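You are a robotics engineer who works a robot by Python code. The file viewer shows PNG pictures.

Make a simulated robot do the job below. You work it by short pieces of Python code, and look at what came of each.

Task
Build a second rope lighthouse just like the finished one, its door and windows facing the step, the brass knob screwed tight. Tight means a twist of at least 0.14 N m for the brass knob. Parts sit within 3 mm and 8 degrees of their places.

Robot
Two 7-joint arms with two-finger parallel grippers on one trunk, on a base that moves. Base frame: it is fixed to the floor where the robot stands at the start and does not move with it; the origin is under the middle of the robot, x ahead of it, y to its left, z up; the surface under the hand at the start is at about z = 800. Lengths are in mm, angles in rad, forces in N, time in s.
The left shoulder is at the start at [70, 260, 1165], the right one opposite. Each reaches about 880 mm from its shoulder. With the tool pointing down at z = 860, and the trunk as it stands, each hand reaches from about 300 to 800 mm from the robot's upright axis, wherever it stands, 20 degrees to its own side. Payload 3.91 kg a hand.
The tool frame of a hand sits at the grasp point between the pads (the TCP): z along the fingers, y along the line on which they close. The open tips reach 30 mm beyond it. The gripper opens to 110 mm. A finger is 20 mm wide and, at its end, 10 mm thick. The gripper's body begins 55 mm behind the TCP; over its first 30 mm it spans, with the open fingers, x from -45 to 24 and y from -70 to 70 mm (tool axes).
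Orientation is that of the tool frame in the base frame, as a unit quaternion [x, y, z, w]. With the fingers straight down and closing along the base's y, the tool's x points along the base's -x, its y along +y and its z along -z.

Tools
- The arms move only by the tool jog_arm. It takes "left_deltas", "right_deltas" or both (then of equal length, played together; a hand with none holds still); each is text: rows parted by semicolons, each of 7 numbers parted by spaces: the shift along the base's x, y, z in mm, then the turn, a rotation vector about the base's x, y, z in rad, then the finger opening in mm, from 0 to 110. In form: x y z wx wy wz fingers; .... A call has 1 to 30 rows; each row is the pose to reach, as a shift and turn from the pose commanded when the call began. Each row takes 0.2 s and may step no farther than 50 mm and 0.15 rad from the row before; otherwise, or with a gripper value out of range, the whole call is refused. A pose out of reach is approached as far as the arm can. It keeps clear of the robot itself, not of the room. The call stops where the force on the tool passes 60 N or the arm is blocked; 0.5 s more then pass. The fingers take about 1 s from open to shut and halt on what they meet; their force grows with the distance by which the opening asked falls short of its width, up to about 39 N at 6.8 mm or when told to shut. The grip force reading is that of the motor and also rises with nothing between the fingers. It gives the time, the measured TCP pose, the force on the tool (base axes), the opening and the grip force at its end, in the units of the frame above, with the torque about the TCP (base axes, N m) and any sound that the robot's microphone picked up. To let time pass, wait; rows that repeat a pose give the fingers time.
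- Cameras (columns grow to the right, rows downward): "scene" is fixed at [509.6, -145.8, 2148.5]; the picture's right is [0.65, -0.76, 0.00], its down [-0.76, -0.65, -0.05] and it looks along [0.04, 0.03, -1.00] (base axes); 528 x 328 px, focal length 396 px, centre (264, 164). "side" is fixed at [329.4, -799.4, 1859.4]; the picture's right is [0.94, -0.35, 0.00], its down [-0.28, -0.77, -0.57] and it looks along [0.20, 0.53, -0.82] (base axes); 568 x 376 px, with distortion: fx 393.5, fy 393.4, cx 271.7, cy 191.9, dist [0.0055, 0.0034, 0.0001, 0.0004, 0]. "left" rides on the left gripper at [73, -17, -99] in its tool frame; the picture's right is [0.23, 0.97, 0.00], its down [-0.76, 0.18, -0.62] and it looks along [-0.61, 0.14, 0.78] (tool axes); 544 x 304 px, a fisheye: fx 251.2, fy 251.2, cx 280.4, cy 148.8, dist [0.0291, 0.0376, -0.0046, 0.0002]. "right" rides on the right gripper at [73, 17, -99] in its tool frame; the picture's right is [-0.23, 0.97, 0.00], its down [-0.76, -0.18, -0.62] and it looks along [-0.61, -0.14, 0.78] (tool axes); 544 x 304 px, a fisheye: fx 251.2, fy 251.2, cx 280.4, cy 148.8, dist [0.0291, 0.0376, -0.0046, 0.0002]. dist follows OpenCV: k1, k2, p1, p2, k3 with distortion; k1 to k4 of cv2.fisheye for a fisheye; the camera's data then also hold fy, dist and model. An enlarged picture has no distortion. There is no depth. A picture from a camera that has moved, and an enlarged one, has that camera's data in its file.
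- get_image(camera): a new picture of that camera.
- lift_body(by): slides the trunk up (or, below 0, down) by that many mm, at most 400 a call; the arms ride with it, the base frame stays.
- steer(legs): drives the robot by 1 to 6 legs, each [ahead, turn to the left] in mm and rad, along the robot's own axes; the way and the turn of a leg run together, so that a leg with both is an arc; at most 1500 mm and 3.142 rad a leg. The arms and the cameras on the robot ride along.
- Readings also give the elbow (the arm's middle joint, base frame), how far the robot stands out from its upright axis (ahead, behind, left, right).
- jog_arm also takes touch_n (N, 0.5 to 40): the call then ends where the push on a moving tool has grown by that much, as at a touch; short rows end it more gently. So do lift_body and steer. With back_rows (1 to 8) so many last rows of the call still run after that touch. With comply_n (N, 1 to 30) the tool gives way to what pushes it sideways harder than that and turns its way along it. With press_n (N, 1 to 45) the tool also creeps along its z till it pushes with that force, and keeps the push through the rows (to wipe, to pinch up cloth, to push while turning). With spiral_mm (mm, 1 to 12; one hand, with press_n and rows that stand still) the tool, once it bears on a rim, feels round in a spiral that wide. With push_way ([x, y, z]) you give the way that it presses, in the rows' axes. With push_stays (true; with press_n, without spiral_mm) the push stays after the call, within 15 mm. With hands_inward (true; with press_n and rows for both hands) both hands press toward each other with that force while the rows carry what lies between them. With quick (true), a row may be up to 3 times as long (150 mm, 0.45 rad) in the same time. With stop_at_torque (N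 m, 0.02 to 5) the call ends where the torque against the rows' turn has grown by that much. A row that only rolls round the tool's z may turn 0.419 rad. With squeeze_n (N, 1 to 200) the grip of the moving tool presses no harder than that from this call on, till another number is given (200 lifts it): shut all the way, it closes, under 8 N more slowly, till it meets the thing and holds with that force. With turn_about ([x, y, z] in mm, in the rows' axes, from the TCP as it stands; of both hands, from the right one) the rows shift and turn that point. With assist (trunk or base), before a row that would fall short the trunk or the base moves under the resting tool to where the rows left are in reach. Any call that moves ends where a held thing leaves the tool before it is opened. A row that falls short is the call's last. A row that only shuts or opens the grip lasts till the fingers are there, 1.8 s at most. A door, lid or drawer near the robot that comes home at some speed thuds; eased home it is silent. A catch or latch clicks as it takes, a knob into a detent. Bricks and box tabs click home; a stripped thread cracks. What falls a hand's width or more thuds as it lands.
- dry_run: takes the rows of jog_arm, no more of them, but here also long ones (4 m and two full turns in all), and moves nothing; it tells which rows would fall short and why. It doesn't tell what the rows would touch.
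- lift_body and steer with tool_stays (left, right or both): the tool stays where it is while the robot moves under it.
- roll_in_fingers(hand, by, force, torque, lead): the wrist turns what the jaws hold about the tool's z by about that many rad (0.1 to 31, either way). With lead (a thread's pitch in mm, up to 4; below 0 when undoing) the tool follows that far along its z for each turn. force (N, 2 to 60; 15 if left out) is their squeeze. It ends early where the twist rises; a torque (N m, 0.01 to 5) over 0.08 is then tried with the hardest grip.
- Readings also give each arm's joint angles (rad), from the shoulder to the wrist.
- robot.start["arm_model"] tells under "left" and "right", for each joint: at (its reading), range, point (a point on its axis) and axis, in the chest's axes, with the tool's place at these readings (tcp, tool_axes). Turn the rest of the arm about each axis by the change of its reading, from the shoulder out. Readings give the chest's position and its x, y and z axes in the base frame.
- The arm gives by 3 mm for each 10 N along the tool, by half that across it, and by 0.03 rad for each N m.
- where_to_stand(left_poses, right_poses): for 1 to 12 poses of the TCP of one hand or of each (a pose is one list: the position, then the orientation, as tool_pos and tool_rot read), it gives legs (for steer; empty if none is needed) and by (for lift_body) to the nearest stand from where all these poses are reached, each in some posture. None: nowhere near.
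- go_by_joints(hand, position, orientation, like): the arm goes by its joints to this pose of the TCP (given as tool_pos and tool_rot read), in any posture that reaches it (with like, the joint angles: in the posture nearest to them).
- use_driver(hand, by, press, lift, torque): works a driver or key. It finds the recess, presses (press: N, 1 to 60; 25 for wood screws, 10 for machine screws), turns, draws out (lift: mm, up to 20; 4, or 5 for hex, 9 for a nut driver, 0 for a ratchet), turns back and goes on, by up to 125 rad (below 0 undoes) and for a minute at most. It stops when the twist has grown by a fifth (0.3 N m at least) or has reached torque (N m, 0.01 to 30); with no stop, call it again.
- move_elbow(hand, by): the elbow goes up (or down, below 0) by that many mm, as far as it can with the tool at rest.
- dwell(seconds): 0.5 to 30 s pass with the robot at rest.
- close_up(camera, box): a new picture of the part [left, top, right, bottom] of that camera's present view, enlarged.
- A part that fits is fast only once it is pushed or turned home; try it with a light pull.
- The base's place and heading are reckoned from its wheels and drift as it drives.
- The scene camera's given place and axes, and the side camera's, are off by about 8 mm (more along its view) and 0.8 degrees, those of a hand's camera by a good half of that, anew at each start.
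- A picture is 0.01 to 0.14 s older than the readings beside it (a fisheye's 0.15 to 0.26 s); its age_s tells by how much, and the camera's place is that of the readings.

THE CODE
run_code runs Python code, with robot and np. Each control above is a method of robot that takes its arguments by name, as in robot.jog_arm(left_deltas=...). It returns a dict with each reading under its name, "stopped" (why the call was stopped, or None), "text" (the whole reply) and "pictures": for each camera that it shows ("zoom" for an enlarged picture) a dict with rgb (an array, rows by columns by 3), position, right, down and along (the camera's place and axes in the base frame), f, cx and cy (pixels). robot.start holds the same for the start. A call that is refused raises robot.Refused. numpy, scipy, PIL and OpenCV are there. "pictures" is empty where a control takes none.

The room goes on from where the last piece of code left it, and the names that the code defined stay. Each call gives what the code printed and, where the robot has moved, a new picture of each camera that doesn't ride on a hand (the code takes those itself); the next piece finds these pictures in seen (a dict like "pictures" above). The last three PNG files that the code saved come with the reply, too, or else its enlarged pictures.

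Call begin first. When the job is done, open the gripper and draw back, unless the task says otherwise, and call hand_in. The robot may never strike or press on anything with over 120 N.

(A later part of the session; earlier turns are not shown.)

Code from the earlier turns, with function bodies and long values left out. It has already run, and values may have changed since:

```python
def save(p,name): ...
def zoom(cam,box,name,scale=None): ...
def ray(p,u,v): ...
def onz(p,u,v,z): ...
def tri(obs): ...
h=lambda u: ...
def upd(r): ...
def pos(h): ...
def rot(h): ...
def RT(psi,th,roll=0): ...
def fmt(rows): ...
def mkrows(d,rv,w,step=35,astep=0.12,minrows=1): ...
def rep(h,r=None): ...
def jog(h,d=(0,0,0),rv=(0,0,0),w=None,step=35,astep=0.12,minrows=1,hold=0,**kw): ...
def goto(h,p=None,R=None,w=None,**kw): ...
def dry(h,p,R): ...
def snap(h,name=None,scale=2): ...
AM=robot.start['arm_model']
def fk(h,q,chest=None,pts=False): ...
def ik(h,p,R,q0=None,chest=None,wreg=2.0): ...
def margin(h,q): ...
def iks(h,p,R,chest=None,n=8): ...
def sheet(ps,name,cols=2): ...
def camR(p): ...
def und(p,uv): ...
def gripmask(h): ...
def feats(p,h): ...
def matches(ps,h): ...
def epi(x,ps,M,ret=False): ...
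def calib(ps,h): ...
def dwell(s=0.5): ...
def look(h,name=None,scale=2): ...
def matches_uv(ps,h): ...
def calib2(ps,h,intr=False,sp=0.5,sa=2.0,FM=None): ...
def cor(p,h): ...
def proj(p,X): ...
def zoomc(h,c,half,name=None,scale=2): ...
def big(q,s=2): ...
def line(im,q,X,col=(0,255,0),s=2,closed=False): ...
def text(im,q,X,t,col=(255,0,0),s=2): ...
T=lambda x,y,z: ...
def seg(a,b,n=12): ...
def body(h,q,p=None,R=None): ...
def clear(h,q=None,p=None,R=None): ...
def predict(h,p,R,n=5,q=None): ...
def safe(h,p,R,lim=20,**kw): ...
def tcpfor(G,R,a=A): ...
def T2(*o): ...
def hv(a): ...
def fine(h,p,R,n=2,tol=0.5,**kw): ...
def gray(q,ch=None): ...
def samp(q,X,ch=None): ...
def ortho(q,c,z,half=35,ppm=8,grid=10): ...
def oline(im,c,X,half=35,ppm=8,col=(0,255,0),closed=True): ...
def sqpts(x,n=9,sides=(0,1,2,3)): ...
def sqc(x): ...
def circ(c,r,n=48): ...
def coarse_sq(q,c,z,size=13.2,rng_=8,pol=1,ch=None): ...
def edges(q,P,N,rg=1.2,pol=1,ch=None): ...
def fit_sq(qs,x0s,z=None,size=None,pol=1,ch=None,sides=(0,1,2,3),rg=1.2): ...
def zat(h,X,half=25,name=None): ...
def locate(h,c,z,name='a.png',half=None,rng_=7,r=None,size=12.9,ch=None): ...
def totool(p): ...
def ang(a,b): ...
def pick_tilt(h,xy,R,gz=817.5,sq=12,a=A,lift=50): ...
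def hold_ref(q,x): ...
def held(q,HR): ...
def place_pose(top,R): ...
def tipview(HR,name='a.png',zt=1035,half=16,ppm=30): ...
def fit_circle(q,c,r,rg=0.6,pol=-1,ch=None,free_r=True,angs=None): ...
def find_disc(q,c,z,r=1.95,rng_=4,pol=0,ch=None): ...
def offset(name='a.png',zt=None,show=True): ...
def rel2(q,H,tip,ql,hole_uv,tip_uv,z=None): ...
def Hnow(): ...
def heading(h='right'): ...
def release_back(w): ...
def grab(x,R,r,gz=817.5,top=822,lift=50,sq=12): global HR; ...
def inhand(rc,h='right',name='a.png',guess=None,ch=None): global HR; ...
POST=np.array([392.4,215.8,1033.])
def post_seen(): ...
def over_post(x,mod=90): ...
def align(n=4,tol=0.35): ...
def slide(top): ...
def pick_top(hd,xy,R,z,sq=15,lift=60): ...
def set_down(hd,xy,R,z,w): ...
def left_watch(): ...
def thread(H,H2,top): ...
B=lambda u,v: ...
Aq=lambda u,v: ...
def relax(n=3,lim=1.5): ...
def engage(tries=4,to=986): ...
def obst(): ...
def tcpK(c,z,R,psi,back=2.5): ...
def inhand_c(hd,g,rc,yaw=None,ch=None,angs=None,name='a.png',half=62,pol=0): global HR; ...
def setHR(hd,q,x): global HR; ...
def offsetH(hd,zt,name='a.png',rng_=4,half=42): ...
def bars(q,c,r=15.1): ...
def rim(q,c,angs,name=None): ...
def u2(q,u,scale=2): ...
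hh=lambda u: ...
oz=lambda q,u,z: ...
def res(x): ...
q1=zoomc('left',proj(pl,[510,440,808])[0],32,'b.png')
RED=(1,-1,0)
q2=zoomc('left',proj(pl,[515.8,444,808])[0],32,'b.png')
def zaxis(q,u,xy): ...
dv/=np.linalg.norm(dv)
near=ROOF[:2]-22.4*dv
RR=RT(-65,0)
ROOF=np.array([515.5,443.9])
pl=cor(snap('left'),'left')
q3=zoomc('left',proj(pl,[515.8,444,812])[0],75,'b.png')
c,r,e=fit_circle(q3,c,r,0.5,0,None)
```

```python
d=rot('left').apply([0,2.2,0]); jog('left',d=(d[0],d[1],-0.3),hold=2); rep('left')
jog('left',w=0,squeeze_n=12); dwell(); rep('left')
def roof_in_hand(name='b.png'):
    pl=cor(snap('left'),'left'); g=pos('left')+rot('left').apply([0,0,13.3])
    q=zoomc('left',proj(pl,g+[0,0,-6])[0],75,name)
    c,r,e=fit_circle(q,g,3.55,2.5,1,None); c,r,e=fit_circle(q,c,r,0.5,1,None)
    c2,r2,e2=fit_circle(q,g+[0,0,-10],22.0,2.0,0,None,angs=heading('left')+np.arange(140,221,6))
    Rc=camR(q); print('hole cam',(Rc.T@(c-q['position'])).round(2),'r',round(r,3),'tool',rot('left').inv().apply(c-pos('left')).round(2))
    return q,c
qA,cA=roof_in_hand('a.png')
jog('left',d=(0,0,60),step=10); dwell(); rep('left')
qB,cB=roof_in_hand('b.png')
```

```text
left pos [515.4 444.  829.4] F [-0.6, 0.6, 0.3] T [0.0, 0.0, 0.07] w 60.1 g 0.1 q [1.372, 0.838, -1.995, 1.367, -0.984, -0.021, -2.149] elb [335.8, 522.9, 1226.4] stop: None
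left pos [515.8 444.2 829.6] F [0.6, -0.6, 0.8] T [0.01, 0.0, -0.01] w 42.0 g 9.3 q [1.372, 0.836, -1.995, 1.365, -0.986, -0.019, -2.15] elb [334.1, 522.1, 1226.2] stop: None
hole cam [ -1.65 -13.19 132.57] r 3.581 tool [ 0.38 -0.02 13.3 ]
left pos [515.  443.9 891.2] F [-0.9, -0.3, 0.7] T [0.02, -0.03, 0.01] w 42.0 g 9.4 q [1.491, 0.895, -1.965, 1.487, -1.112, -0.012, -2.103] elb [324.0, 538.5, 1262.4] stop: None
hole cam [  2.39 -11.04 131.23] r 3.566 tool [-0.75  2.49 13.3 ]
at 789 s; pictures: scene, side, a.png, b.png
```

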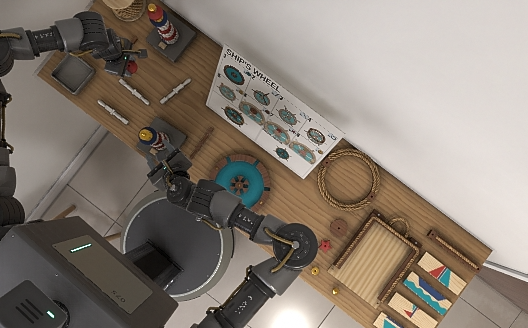

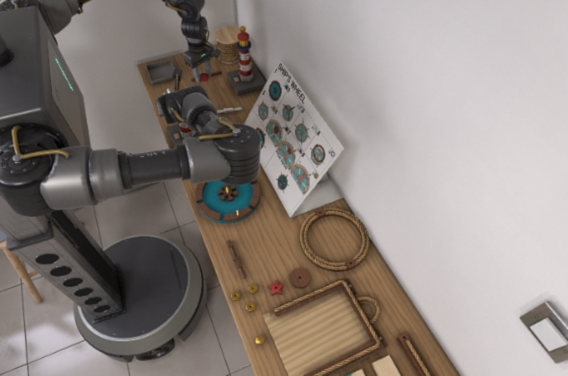

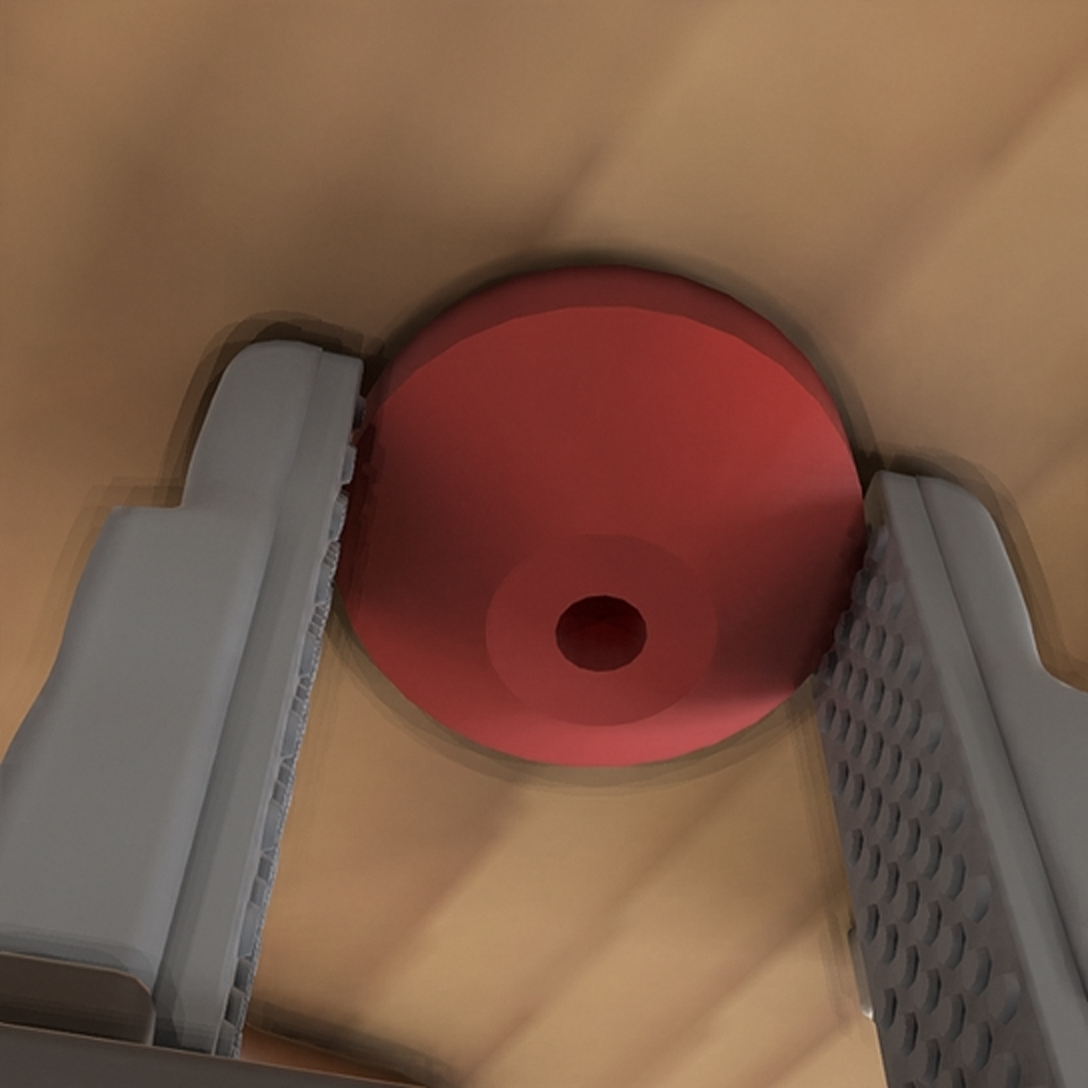

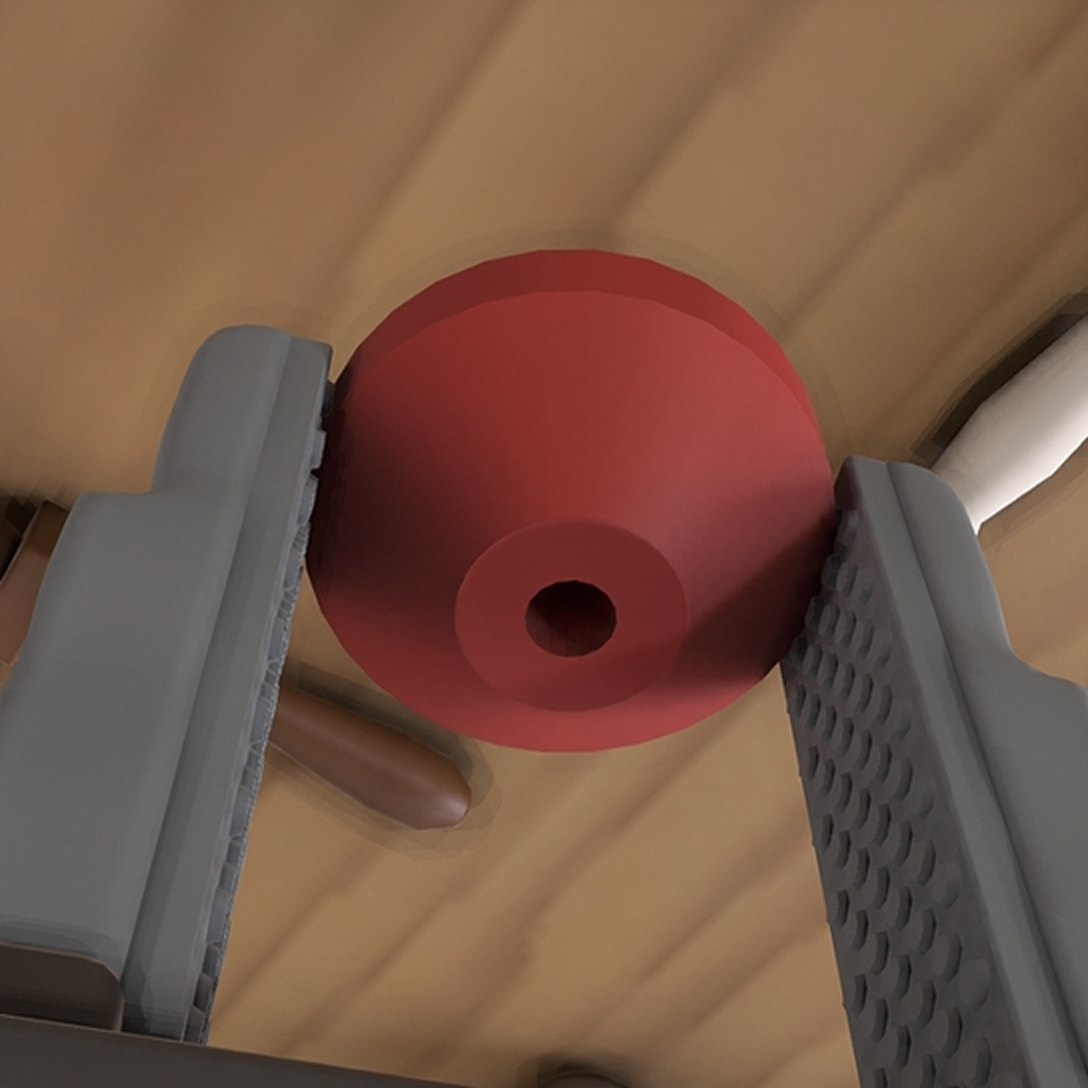

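```python
print(dry('right',[378,85,1050],RT(85,75))[:200],predict('right',[378,85,1050],RT(85,75)))
safe('right',[378,85,1050],RT(85,75),w=110)
safe('left',[490,410,1090],RR,step=20)
safe('left',[391,215,1090],RR,step=20)
fine('left',[391,214.8,1080],RR,2,touch_n=3); rep('left')
pr=cor(snap('right','a.png'),'right'); qr=zoomc('right',proj(pr,[POST[0],POST[1],1030])[0],55,'b.png'); print(qr['position'])
```

```text
every row is in reach ([(126, 'grip', 'post'), (137, 'neck', 'post'), (139, 'grip', 'post')], array([ 1.12,  0.47, -1.72,  2.15, -0.06, -0.31, -2.05]))
   right [ 379.3   85.8 1050.2] q [1.119, 0.476, -1.707, 2.15, -0.07, -0.302, -2.049] clear [(178, 'grip', 'post'), (179, 'grip', 'tower')]
   left [ 491.   410.1 1088.4] q [2.072, 0.916, -2.143, 1.854, -1.33, 0.239, -1.831] clear [(105, 'upper', 'lwall'), (115, 'fore', 'lwall')]
   left [ 389.8  214.2 1089.3] q [2.025, 0.569, -1.953, 2.379, -1.211, 0.171, -0.941] clear [(101, 'grip', 'post'), (108, 'neck', 'post')]
left pos [ 391.5  213.5 1081.5] F [0.2, 0.3, -0.2] T [-0.01, -0.03, 0.01] w 42.0 g 9.3 q [2.004, 0.56, -1.957, 2.374, -1.21, 0.148, -0.939] elb [380.4, 438.6, 1424.7] stop: None
[ 390.43099675    7.17870019 1142.99711034]
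at 799 s; pictures: scene, side, a.png, b.png
```

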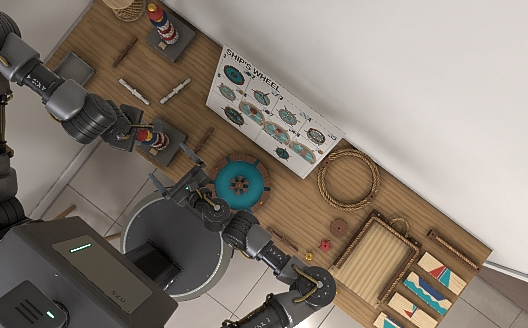

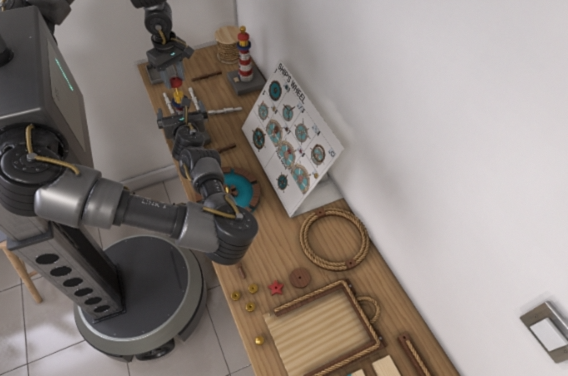

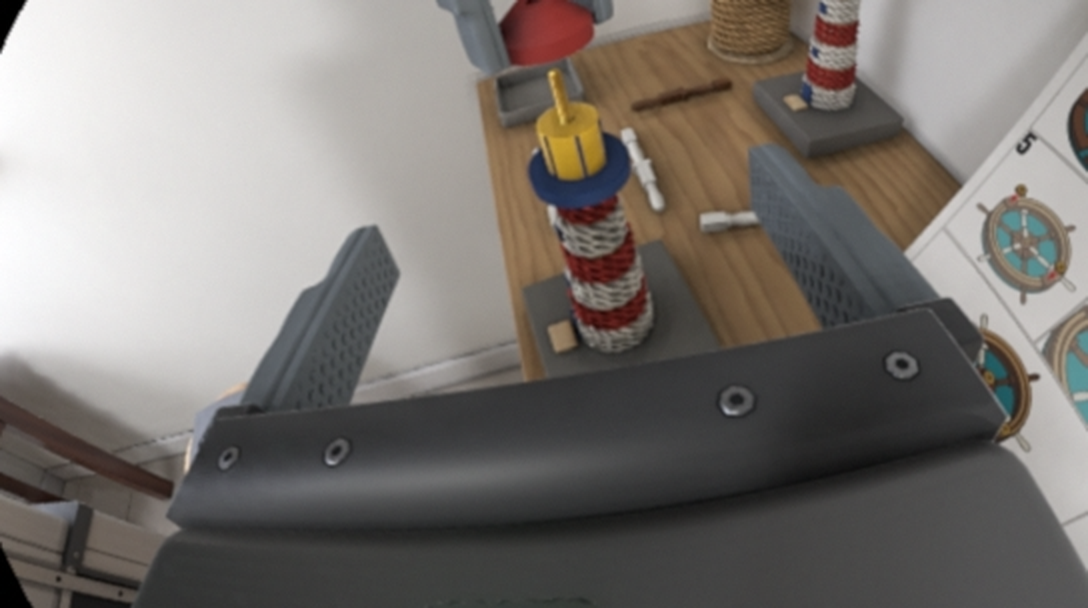

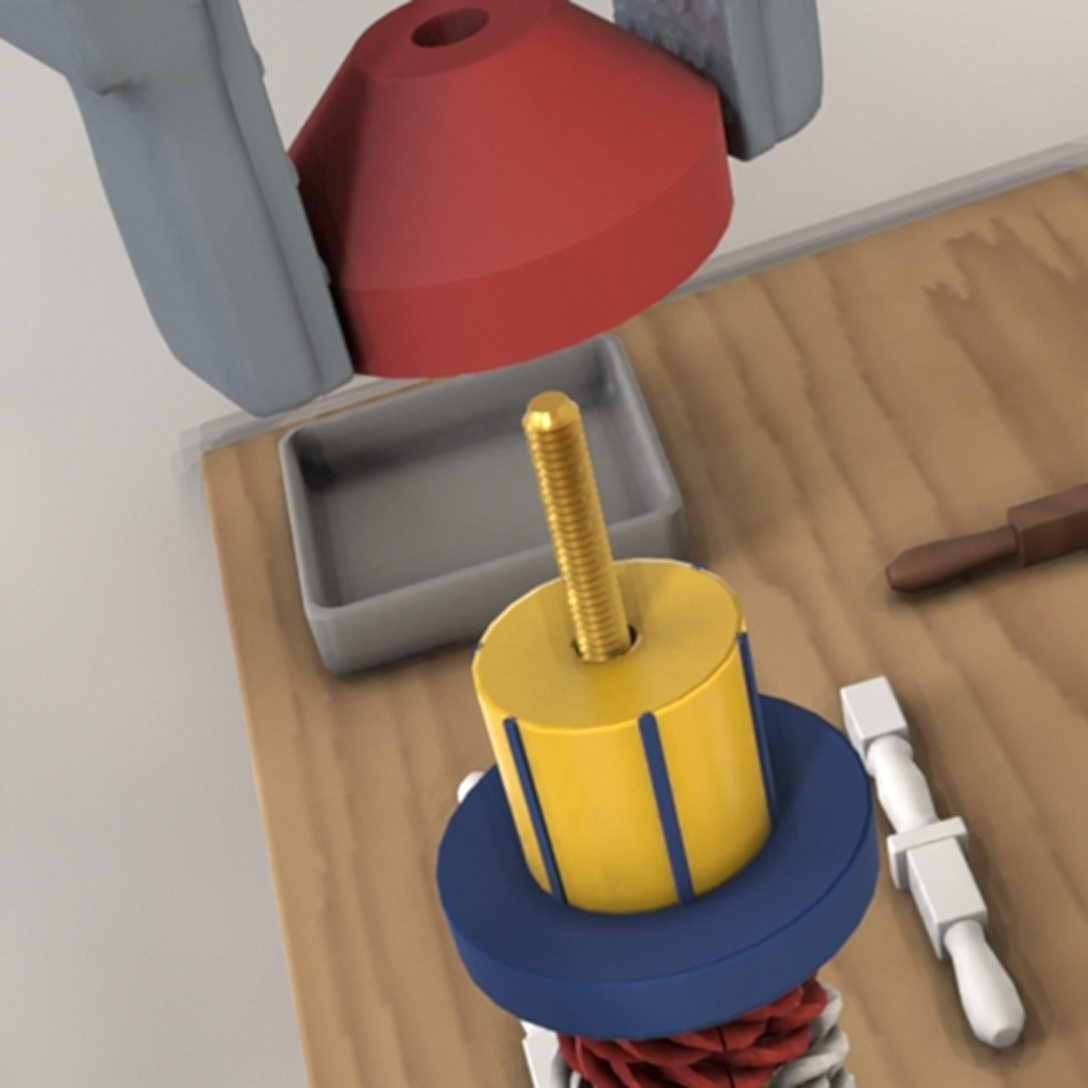

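```python
RW1=(pos('right'),rot('right'))
r=jog('left',d=(1.0,0,-11),step=2,touch_n=2.5); dwell(); rep('left')
pr=cor(snap('right'),'right'); qr1=zoomc('right',proj(pr,[POST[0],POST[1],1030])[0],42,'a.png')
p2=np.array([505,140,1050.]); R2=RT(130,70); print(dry('right',p2,R2)[:200],predict('right',p2,R2))
safe('right',[450,85,1050],RT(105,72),touch_n=5)
safe('right',p2,R2,touch_n=5); dwell()
pr=cor(snap('right'),'right'); qr2=zoomc('right',proj(pr,[POST[0],POST[1],1030])[0],42,'b.png'); print(qr1['position'],qr2['position']); RW2=(pos('right'),rot('right'))
```

```text
left pos [ 392.7  212.5 1070.2] F [0.6, -0.7, 0.7] T [0.01, -0.02, -0.05] w 42.0 g 9.6 q [1.972, 0.555, -1.967, 2.363, -1.208, 0.115, -0.948] elb [388.5, 435.1, 1416.6] stop: None
every row is in reach ([(79, 'wrist', 'board'), (91, 'neck', 'board'), (101, 'grip', 'board')], array([ 1.46, -0.04, -1.93,  0.97, -0.29,  1.15, -2.14]))
   right [ 450.6   84.7 1048.8] q [1.309, 0.389, -1.719, 1.728, -0.262, 0.367, -2.021] clear [(169, 'grip', 'board'), (184, 'grip', 'post')]
   right [ 504.9  139.9 1050.4] q [1.454, -0.042, -1.911, 0.967, -0.354, 1.147, -2.19] clear [(79, 'wrist', 'board'), (91, 'neck', 'board')]
[ 390.43147812    7.27866736 1142.99709123] [ 562.76600454   99.47627967 1148.57745945]
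at 808 s; pictures: scene, side, a.png, b.png
```

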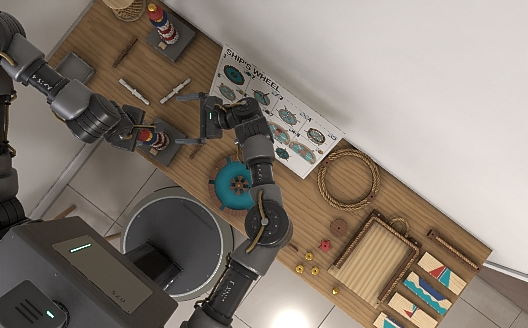

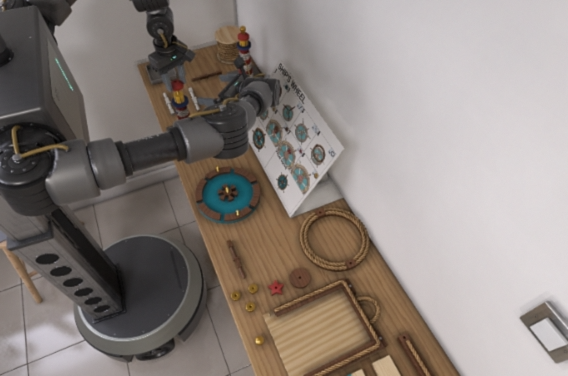

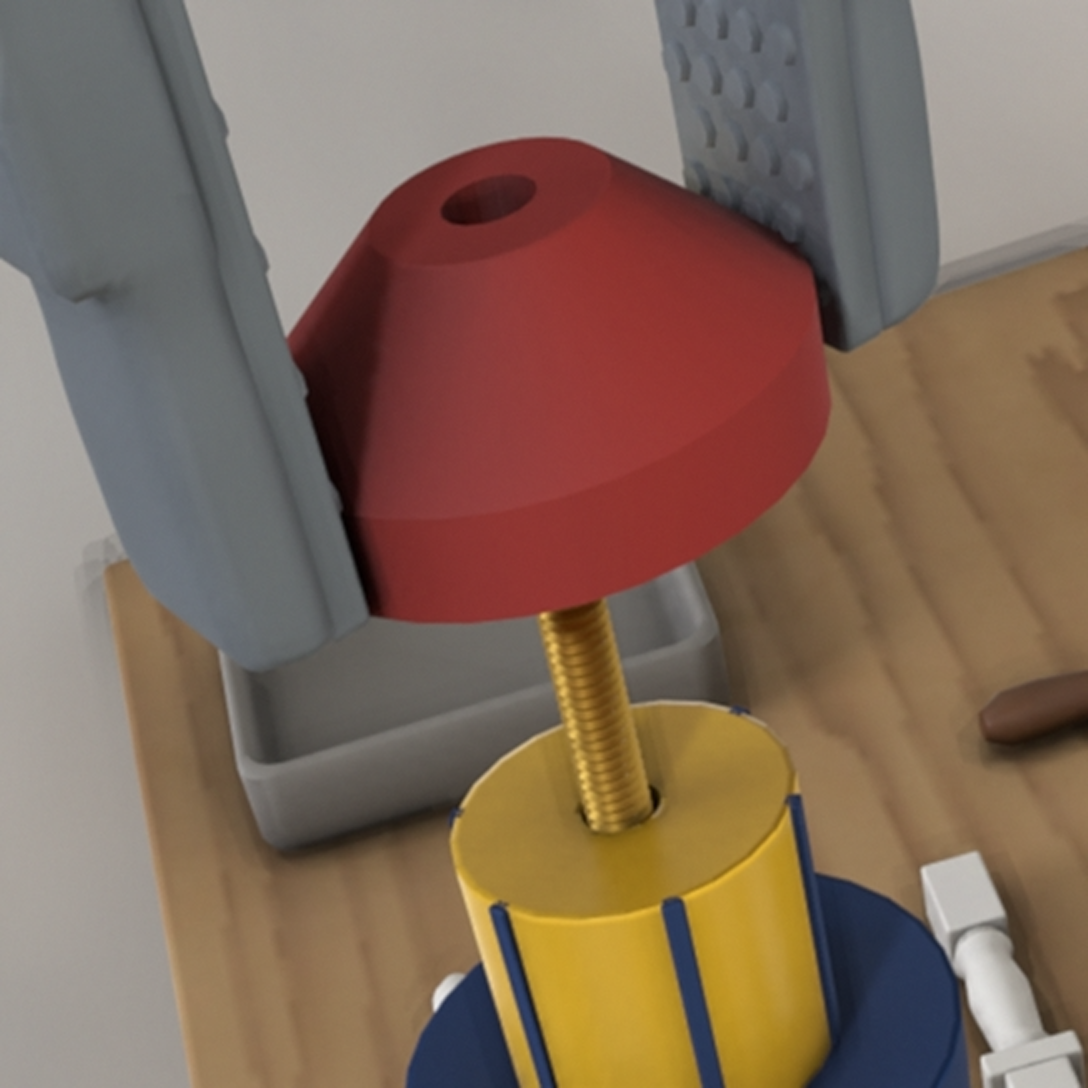

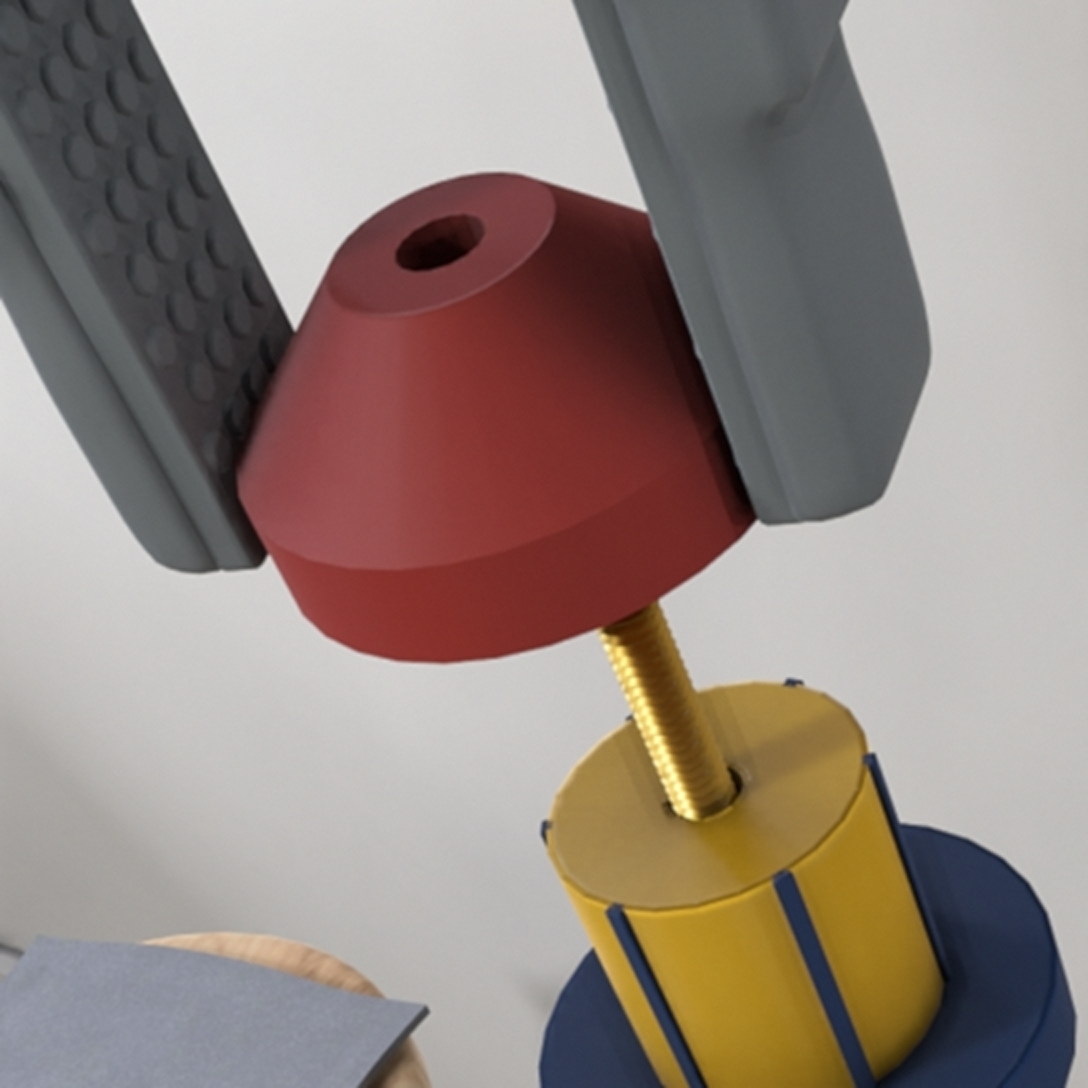

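```python
def lat(q,uh,us,D=None):
    o,d1=ray(q,*hh(uh)); _,d2=ray(q,*hh(us)); D=np.linalg.norm(POST[:2]-o[:2])
    a1=np.arctan2(d1[1],d1[0]); a2=np.arctan2(d2[1],d2[0]); n=np.array([-np.sin(a2),np.cos(a2)])
    return n,((a1-a2+np.pi)%(2*np.pi)-np.pi)*D
n1,e1=lat(qr1,(489,200),(572.5,605.5)); n2,e2=lat(qr2,(441,242),(628.5,615))
print(n1,e1,n2,e2, lat(qr1,(620,812),(572.5,605.5))[1], lat(qr2,(703,797),(628.5,615))[1])
e=np.linalg.solve([n1,n2],[e1,e2]); print('roof - screw',e)
```

```text
[-0.99984442  0.01763921] -0.853835983695068 [-0.5708396 -0.8210616] 2.066546632873125 0.10527310310603072 0.18864480508113474
roof - screw [ 0.79975604 -3.07294734]
at 808 s; pictures: none, as the robot has not moved
```

```python
r=jog('left',d=(-0.7,3.1,-2),step=2,touch_n=2.5,hold=1); dwell(); rep('left')
pr=cor(snap('right'),'right'); qr2=zoomc('right',proj(pr,[POST[0],POST[1],1030])[0],42,'b.png')
safe('right',[450,85,1050],RT(105,72),touch_n=5)
safe('right',*RW1,touch_n=5); dwell()
pr=cor(snap('right'),'right'); qr1=zoomc('right',proj(pr,[POST[0],POST[1],1030])[0],42,'a.png')
```

```text
left pos [ 390.8  216.3 1067.5] F [-0.7, 0.3, -0.4] T [-0.01, -0.02, 0.02] w 42.0 g 9.8 q [1.969, 0.564, -1.97, 2.368, -1.21, 0.108, -0.953] elb [384.9, 438.2, 1412.6] stop: None
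   right [ 448.4   85.5 1049.9] q [1.306, 0.393, -1.712, 1.735, -0.269, 0.36, -2.021] clear [(171, 'grip', 'board'), (185, 'grip', 'post')]
   right [ 378.6   84.8 1050. ] q [1.098, 0.482, -1.682, 2.147, -0.087, -0.293, -2.058] clear [(178, 'grip', 'post'), (179, 'grip', 'tower')]
at 817 s; pictures: scene, side, b.png, a.png
```

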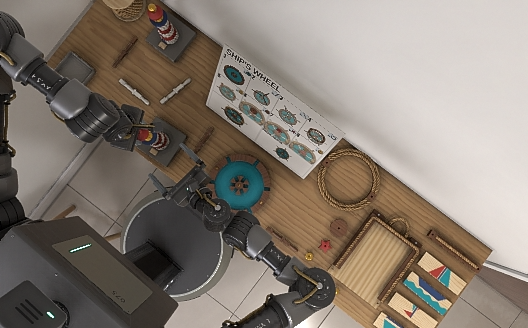

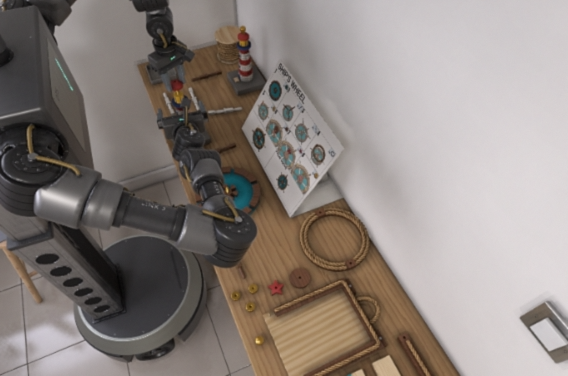

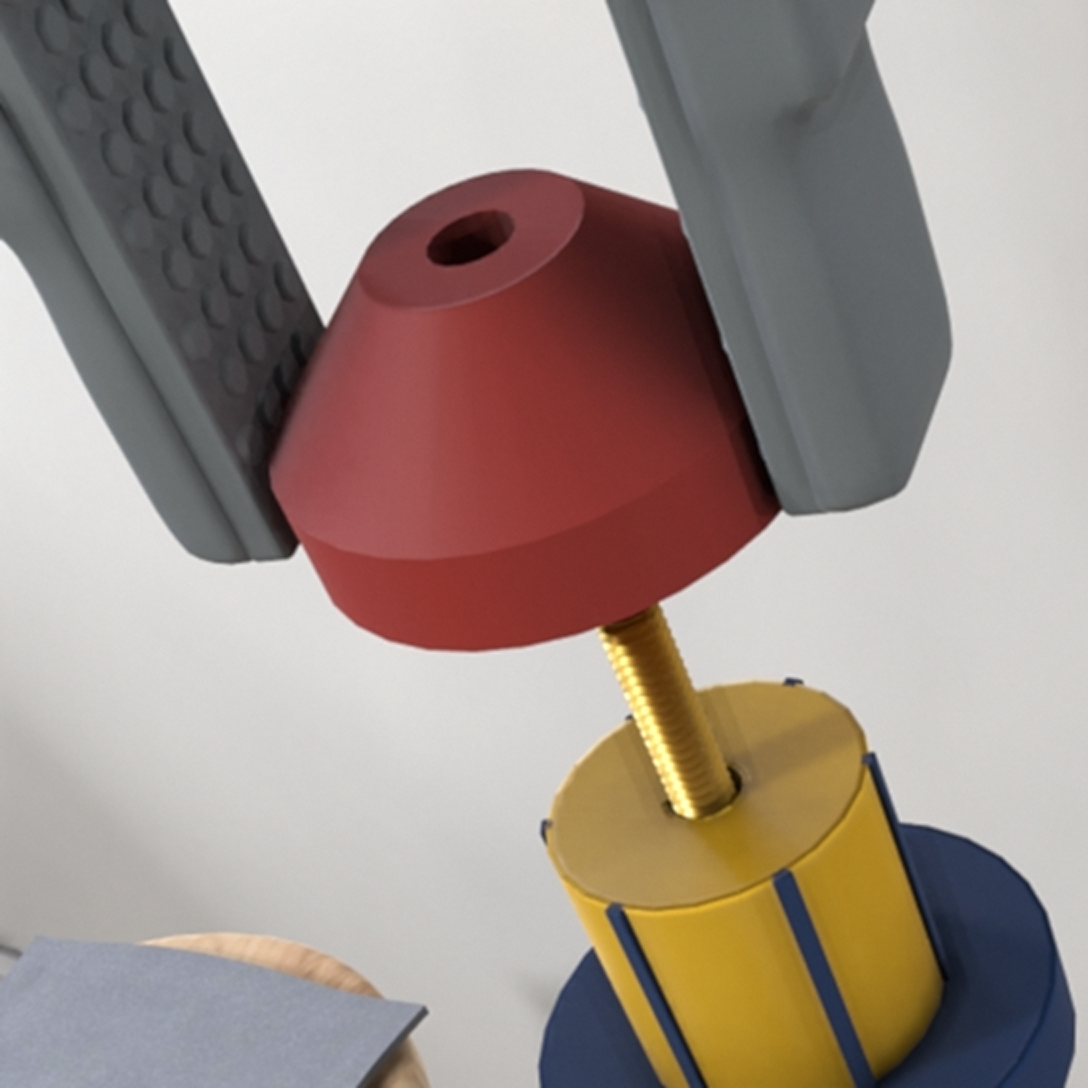

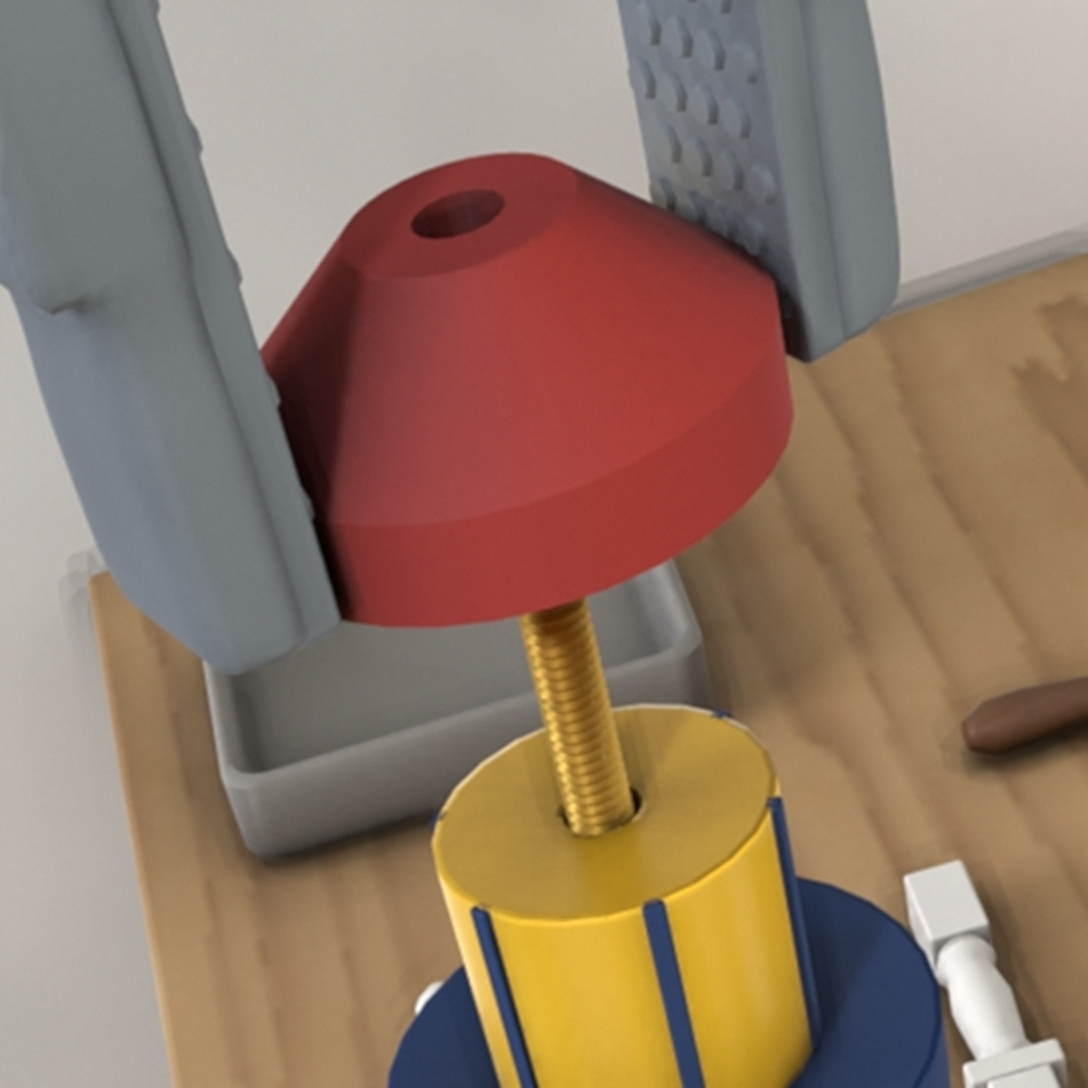

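```python
r=jog('left',d=(0.1,0,-12),step=1,touch_n=2.5); dwell(); rep('left')
if not r['stopped']:
    r=jog('left',d=(0,0,-22),step=1,touch_n=3); dwell(); rep('left')
pr=cor(snap('right'),'right'); qr1=zoomc('right',proj(pr,[POST[0],POST[1],1015])[0],42,'a.png')
```

```text
left pos [ 390.9  216.9 1055.7] F [-0.2, -0.2, -1.0] T [0.01, 0.03, 0.01] w 42.0 g 9.4 q [1.937, 0.562, -1.981, 2.363, -1.208, 0.073, -0.958] elb [387.3, 436.3, 1403.3] stop: None
STOPPED: stopped in row 22 (left hand): the force on the tool changed by as much as was asked; the commanded pose now lies on the row's line, as far along as the tool got
left pos [ 391.4  215.9 1036.3] F [-1.1, -0.4, 0.2] T [0.03, 0.02, 0.05] w 42.0 g 9.3 q [1.899, 0.548, -2.012, 2.347, -1.189, 0.017, -0.969] elb [393.5, 436.8, 1390.8] stop: None
at 826 s; pictures: scene, side, a.png
```

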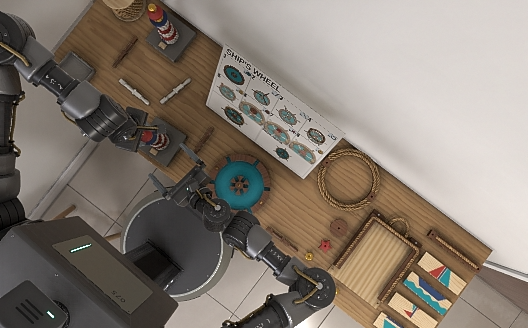

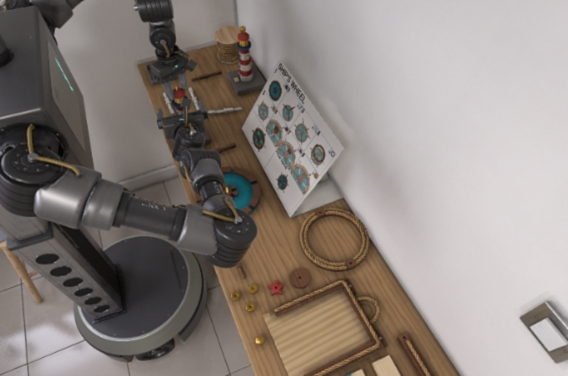

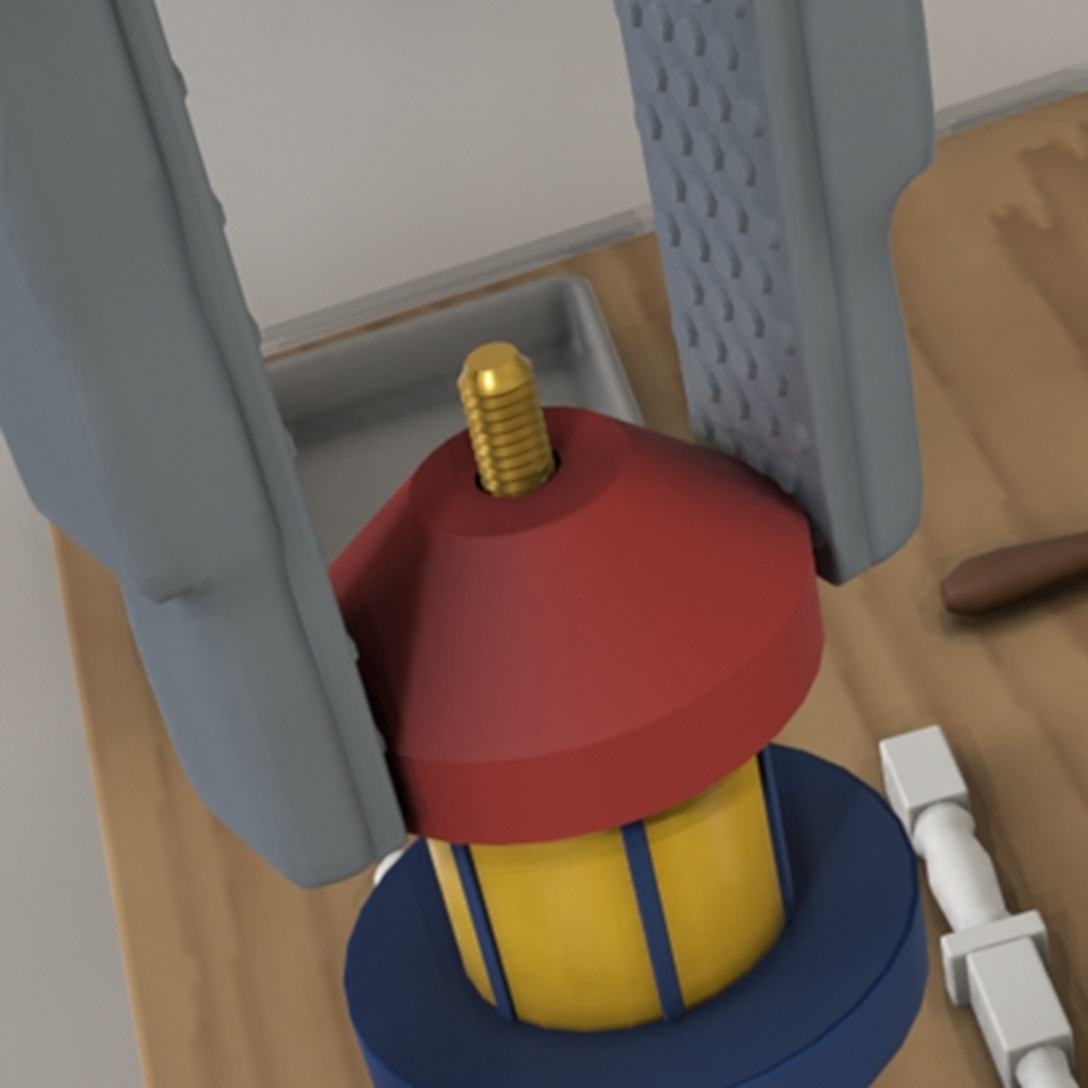

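```python
jog('left',w=64); dwell(); rep('left')
jog('left',d=(0,0,52),step=8,touch_n=4)
safe('left',[440,300,1095],RT(-75,20),w=110)
safe('left',[440,370,1065],RT(-97,65))
safe('left',[420,360,1050],RT(-100,76))
dwell(); pl=cor(snap('left'),'left'); ql=zoomc('left',proj(pl,[POST[0],POST[1],1010])[0],50,'b.png')
for psi in [-30,0,30,60,90,120,150]:
    print(psi,ik('right',np.array([395,-552,845.]),RT(psi,0)),ik('right',np.array([392,215,1065.]),RT(psi,0)))
print(AM['right']['range'])
```

```text
left pos [ 391.6  215.9 1036.1] F [0.3, 0.1, 0.2] T [0.03, 0.01, 0.04] w 63.9 g 0.0 q [1.897, 0.55, -2.012, 2.346, -1.19, 0.019, -0.965] elb [393.5, 436.8, 1390.8] stop: None
SHORT 4.2 0.004 time: 831.2
left_tool_pos: [439.0, 301.2, 1091.1]
left_tool_rot: [0.78, -0.601, 0.137, 0.105]
left_force: [0.6, 0.3, -0.1]
left_wrist_torque: [0.01, 0.01, 0.0]
left_width: 109.8
left_grasp_force: 0.1
left_joint angles: [1.986, 1.051, -1.963, 2.206, -1.08, 0.199, -1.696]
left_elbow: [269.6, 572.8, 13
   left [ 439.   301.2 1091.1] q [1.986, 1.051, -1.963, 2.206, -1.08, 0.199, -1.696] clear [(77, 'upper', 'lwall'), (87, 'fore', 'lwall')]
SHORT 3.5 0.006 time: 833.9
left_tool_pos: [441.8, 368.4, 1067.6]
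left_tool_rot: [-0.558, 0.63, -0.358, -0.404]
left_force: [-0.3, -0.2, 0.4]
left_wrist_torque: [0.02, 0.02, 0.02]
left_width: 109.8
left_grasp_force: 0.1
left_joint angles: [1.655, 1.257, -2.005, 1.658, -0.689, 1.063, -2.557]
left_elbow: [212.8, 610.
   left [ 441.8  368.4 1067.6] q [1.655, 1.257, -2.005, 1.658, -0.689, 1.063, -2.557] clear [(37, 'upper', 'lwall'), (47, 'fore', 'lwall')]
   left [ 418.7  362.3 1050.8] q [1.492, 1.253, -1.979, 1.63, -0.531, 1.215, -2.56] clear [(38, 'upper', 'lwall'), (48, 'fore', 'lwall')]
-30 (array([ 1.11,  1.26, -1.64,  1.59, -1.06, -0.15, -0.75]), 0.0, array([ 201., -609., 1229.])) (array([ 0.61, -0.39, -1.16,  1.7 ,  0.59, -2.  , -1.89]), 89.6, array([ 275.,  -88., 1026.]))
0 (array([ 1.11,  1.26, -1.65,  1.59, -1.06, -0.15, -1.27]), 0.0, array([ 201., -609., 1229.])) (array([ 1.72, -0.39, -1.63,  1.4 , -1.33,  0.13,  0.24]), 39.5, array([ 405.,  -86., 1344.]))
30 (array([ 1.12,  1.25, -1.66,  1.59, -1.05, -0.14, -1.79]), 0.0, array([ 202., -609., 1230.])) (array([ 1.72, -0.39, -1.63,  1.4 , -1.33,  0.13, -0.28]), 39.5, array([ 405.,  -86., 1344.]))
60 (array([ 1.16,  1.25, -1.71,  1.59, -1.03, -0.14, -2.31]), 0.0, array([ 204., -609., 1233.])) (array([ 1.72, -0.39, -1.63,  1.4 , -1.33,  0.13, -0.8 ]), 39.5, array([ 405.,  -86., 1344.]))
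90 (array([ 1.24,  1.25, -1.83,  1.6 , -1.  , -0.12, -2.81]), 0.0, array([ 208., -608., 1241.])) (array([ 1.72, -0.39, -1.63,  1.4 , -1.33,  0.13, -1.33]), 39.5, array([ 405.,  -86., 1344.]))
120 (array([ 1.68,  1.07, -2.56,  1.68, -0.74, -0.08, -2.99]), 28.5, array([ 269., -582., 1293.])) (array([ 1.72, -0.39, -1.63,  1.4 , -1.33,  0.13, -1.85]), 39.6, array([ 405.,  -86., 1344.]))
150 (array([ 1.66,  0.91, -2.56,  1.85, -0.93, -0.37, -2.99]), 98.3, array([ 318., -547., 1291.])) (array([ 1.72, -0.39, -1.63,  1.4 , -1.33,  0.13, -2.37]), 39.6, array([ 405.,  -86., 1344.]))
[[-1.15192, 2.96706], [-0.40143, 2.56563], [-2.56563, 2.56563], [0.03491, 2.51327], [-1.46608, 1.46608], [-2.00713, 2.00713], [-3.00197, 3.00197]]
at 835 s; pictures: scene, side, b.png
```

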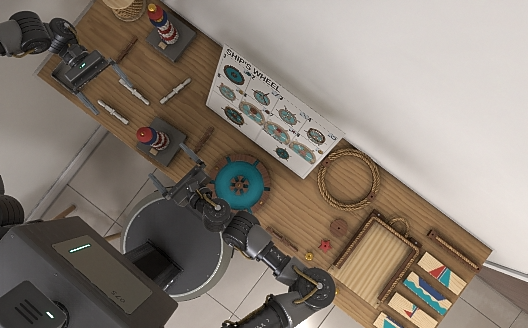

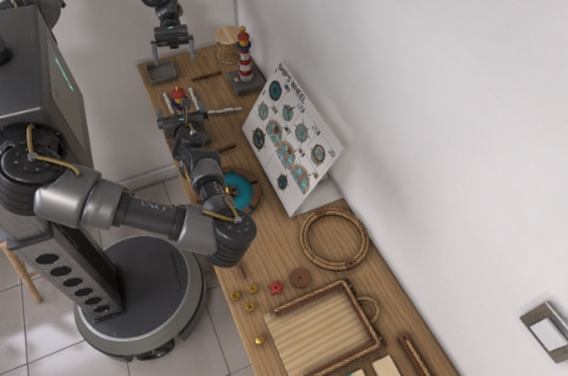

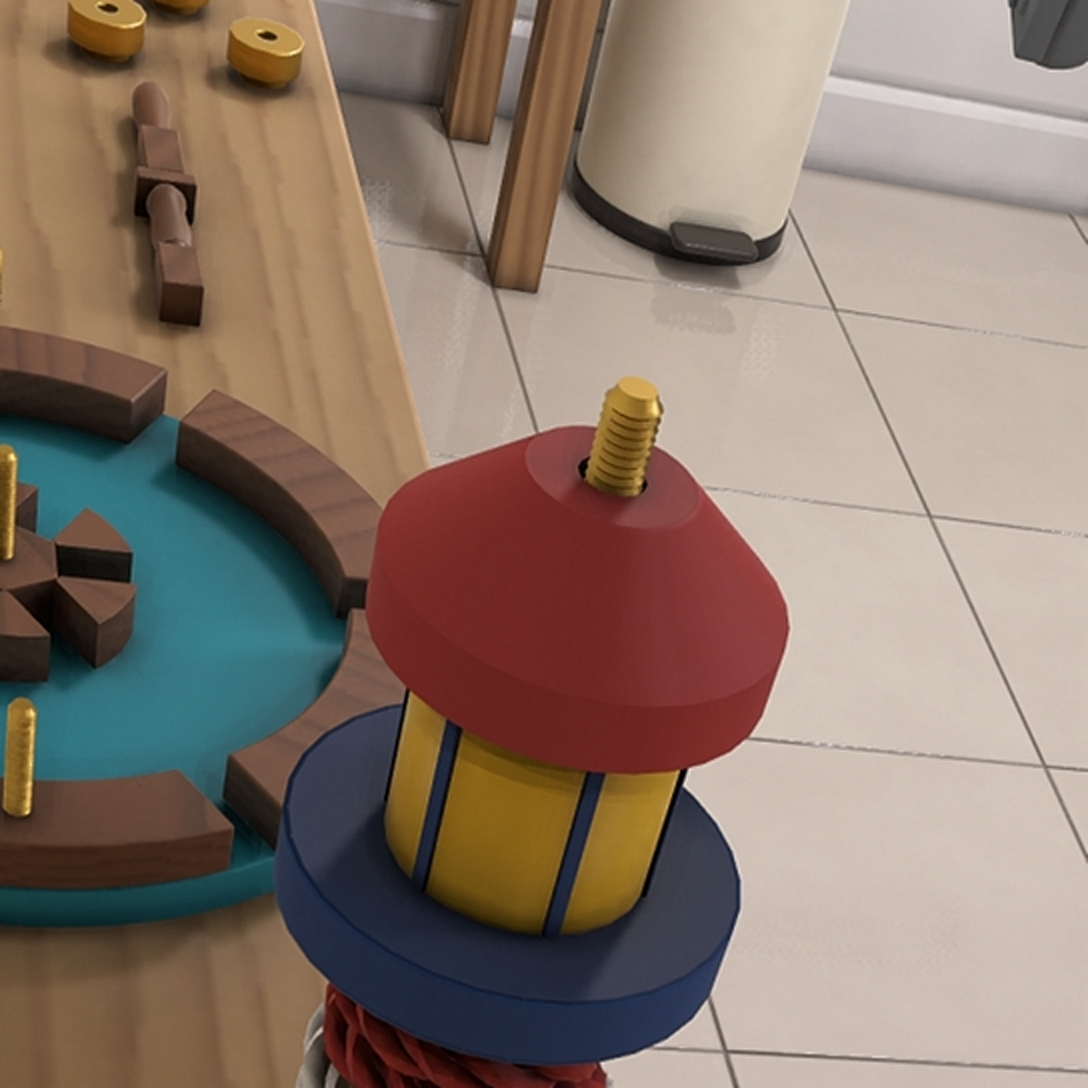

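```python
print(ik('left',np.array([368,75,840.]),RT(-65,0)),ik('right',np.array([368,75,840.]),RT(60,0)))
safe('right',[400,-100,1040],RT(60,40))
safe('right',[400,-330,1000],RT(10,20))
safe('right',[370,-520,930],RT(-20,20))
dwell(); pr=cor(snap('right','a.png'),'right'); k1=zoomc('right',proj(pr,[395,-552,812])[0],26,'b.png'); print(k1['position'])
```

```text
(array([ 1.38,  0.1 , -2.09,  1.9 , -1.11, -0.35, -0.94]), 0.0, array([ 440.,  273., 1210.])) (array([ 1.33, -0.26, -2.01,  1.51, -1.19, -0.21, -0.84]), 0.0, array([ 416., -135., 1198.]))
SHORT 3.5 0.011 time: 836.9
left_tool_pos: [418.7, 361.8, 1050.8]
left_tool_rot: [-0.507, 0.605, -0.393, -0.472]
left_force: [-0.4, 1.5, 0.0]
left_wrist_torque: [0.02, 0.0, 0.03]
left_width: 109.8
left_grasp_force: 0.1
left_joint angles: [1.496, 1.255, -1.979, 1.634, -0.534, 1.215, -2.559]
left_elbow: [211.4, 613.5
   right [ 402.6 -101.7 1041.7] q [1.628, 0.689, -1.894, 2.471, -0.719, -0.6, -1.117] clear [(260, 'grip', 'table'), (276, 'grip', 'board')]
SHORT 4.2 0.011 time: 839.4
left_tool_pos: [419.0, 362.6, 1050.5]
left_tool_rot: [-0.507, 0.604, -0.393, -0.472]
left_force: [0.1, 0.5, 0.1]
left_wrist_torque: [0.02, 0.01, 0.0]
left_width: 109.8
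left_grasp_force: 0.0
left_joint angles: [1.529, 1.255, -2.026, 1.639, -0.496, 1.218, -2.536]
left_elbow: [213.6, 612.7,
   right [ 397.  -327.1 1000.2] q [2.012, 0.918, -2.436, 2.464, -0.895, -0.518, -0.429] clear [(245, 'grip', 'table'), (257, 'neck', 'table')]
   right [ 369.6 -522.   928. ] q [1.705, 1.497, -2.19, 2.136, -0.915, -0.513, -0.721] clear [(170, 'grip', 'table'), (182, 'neck', 'table')]
[ 393.43709698 -548.75318899 1044.17078968]
at 842 s; pictures: scene, side, a.png, b.png
```

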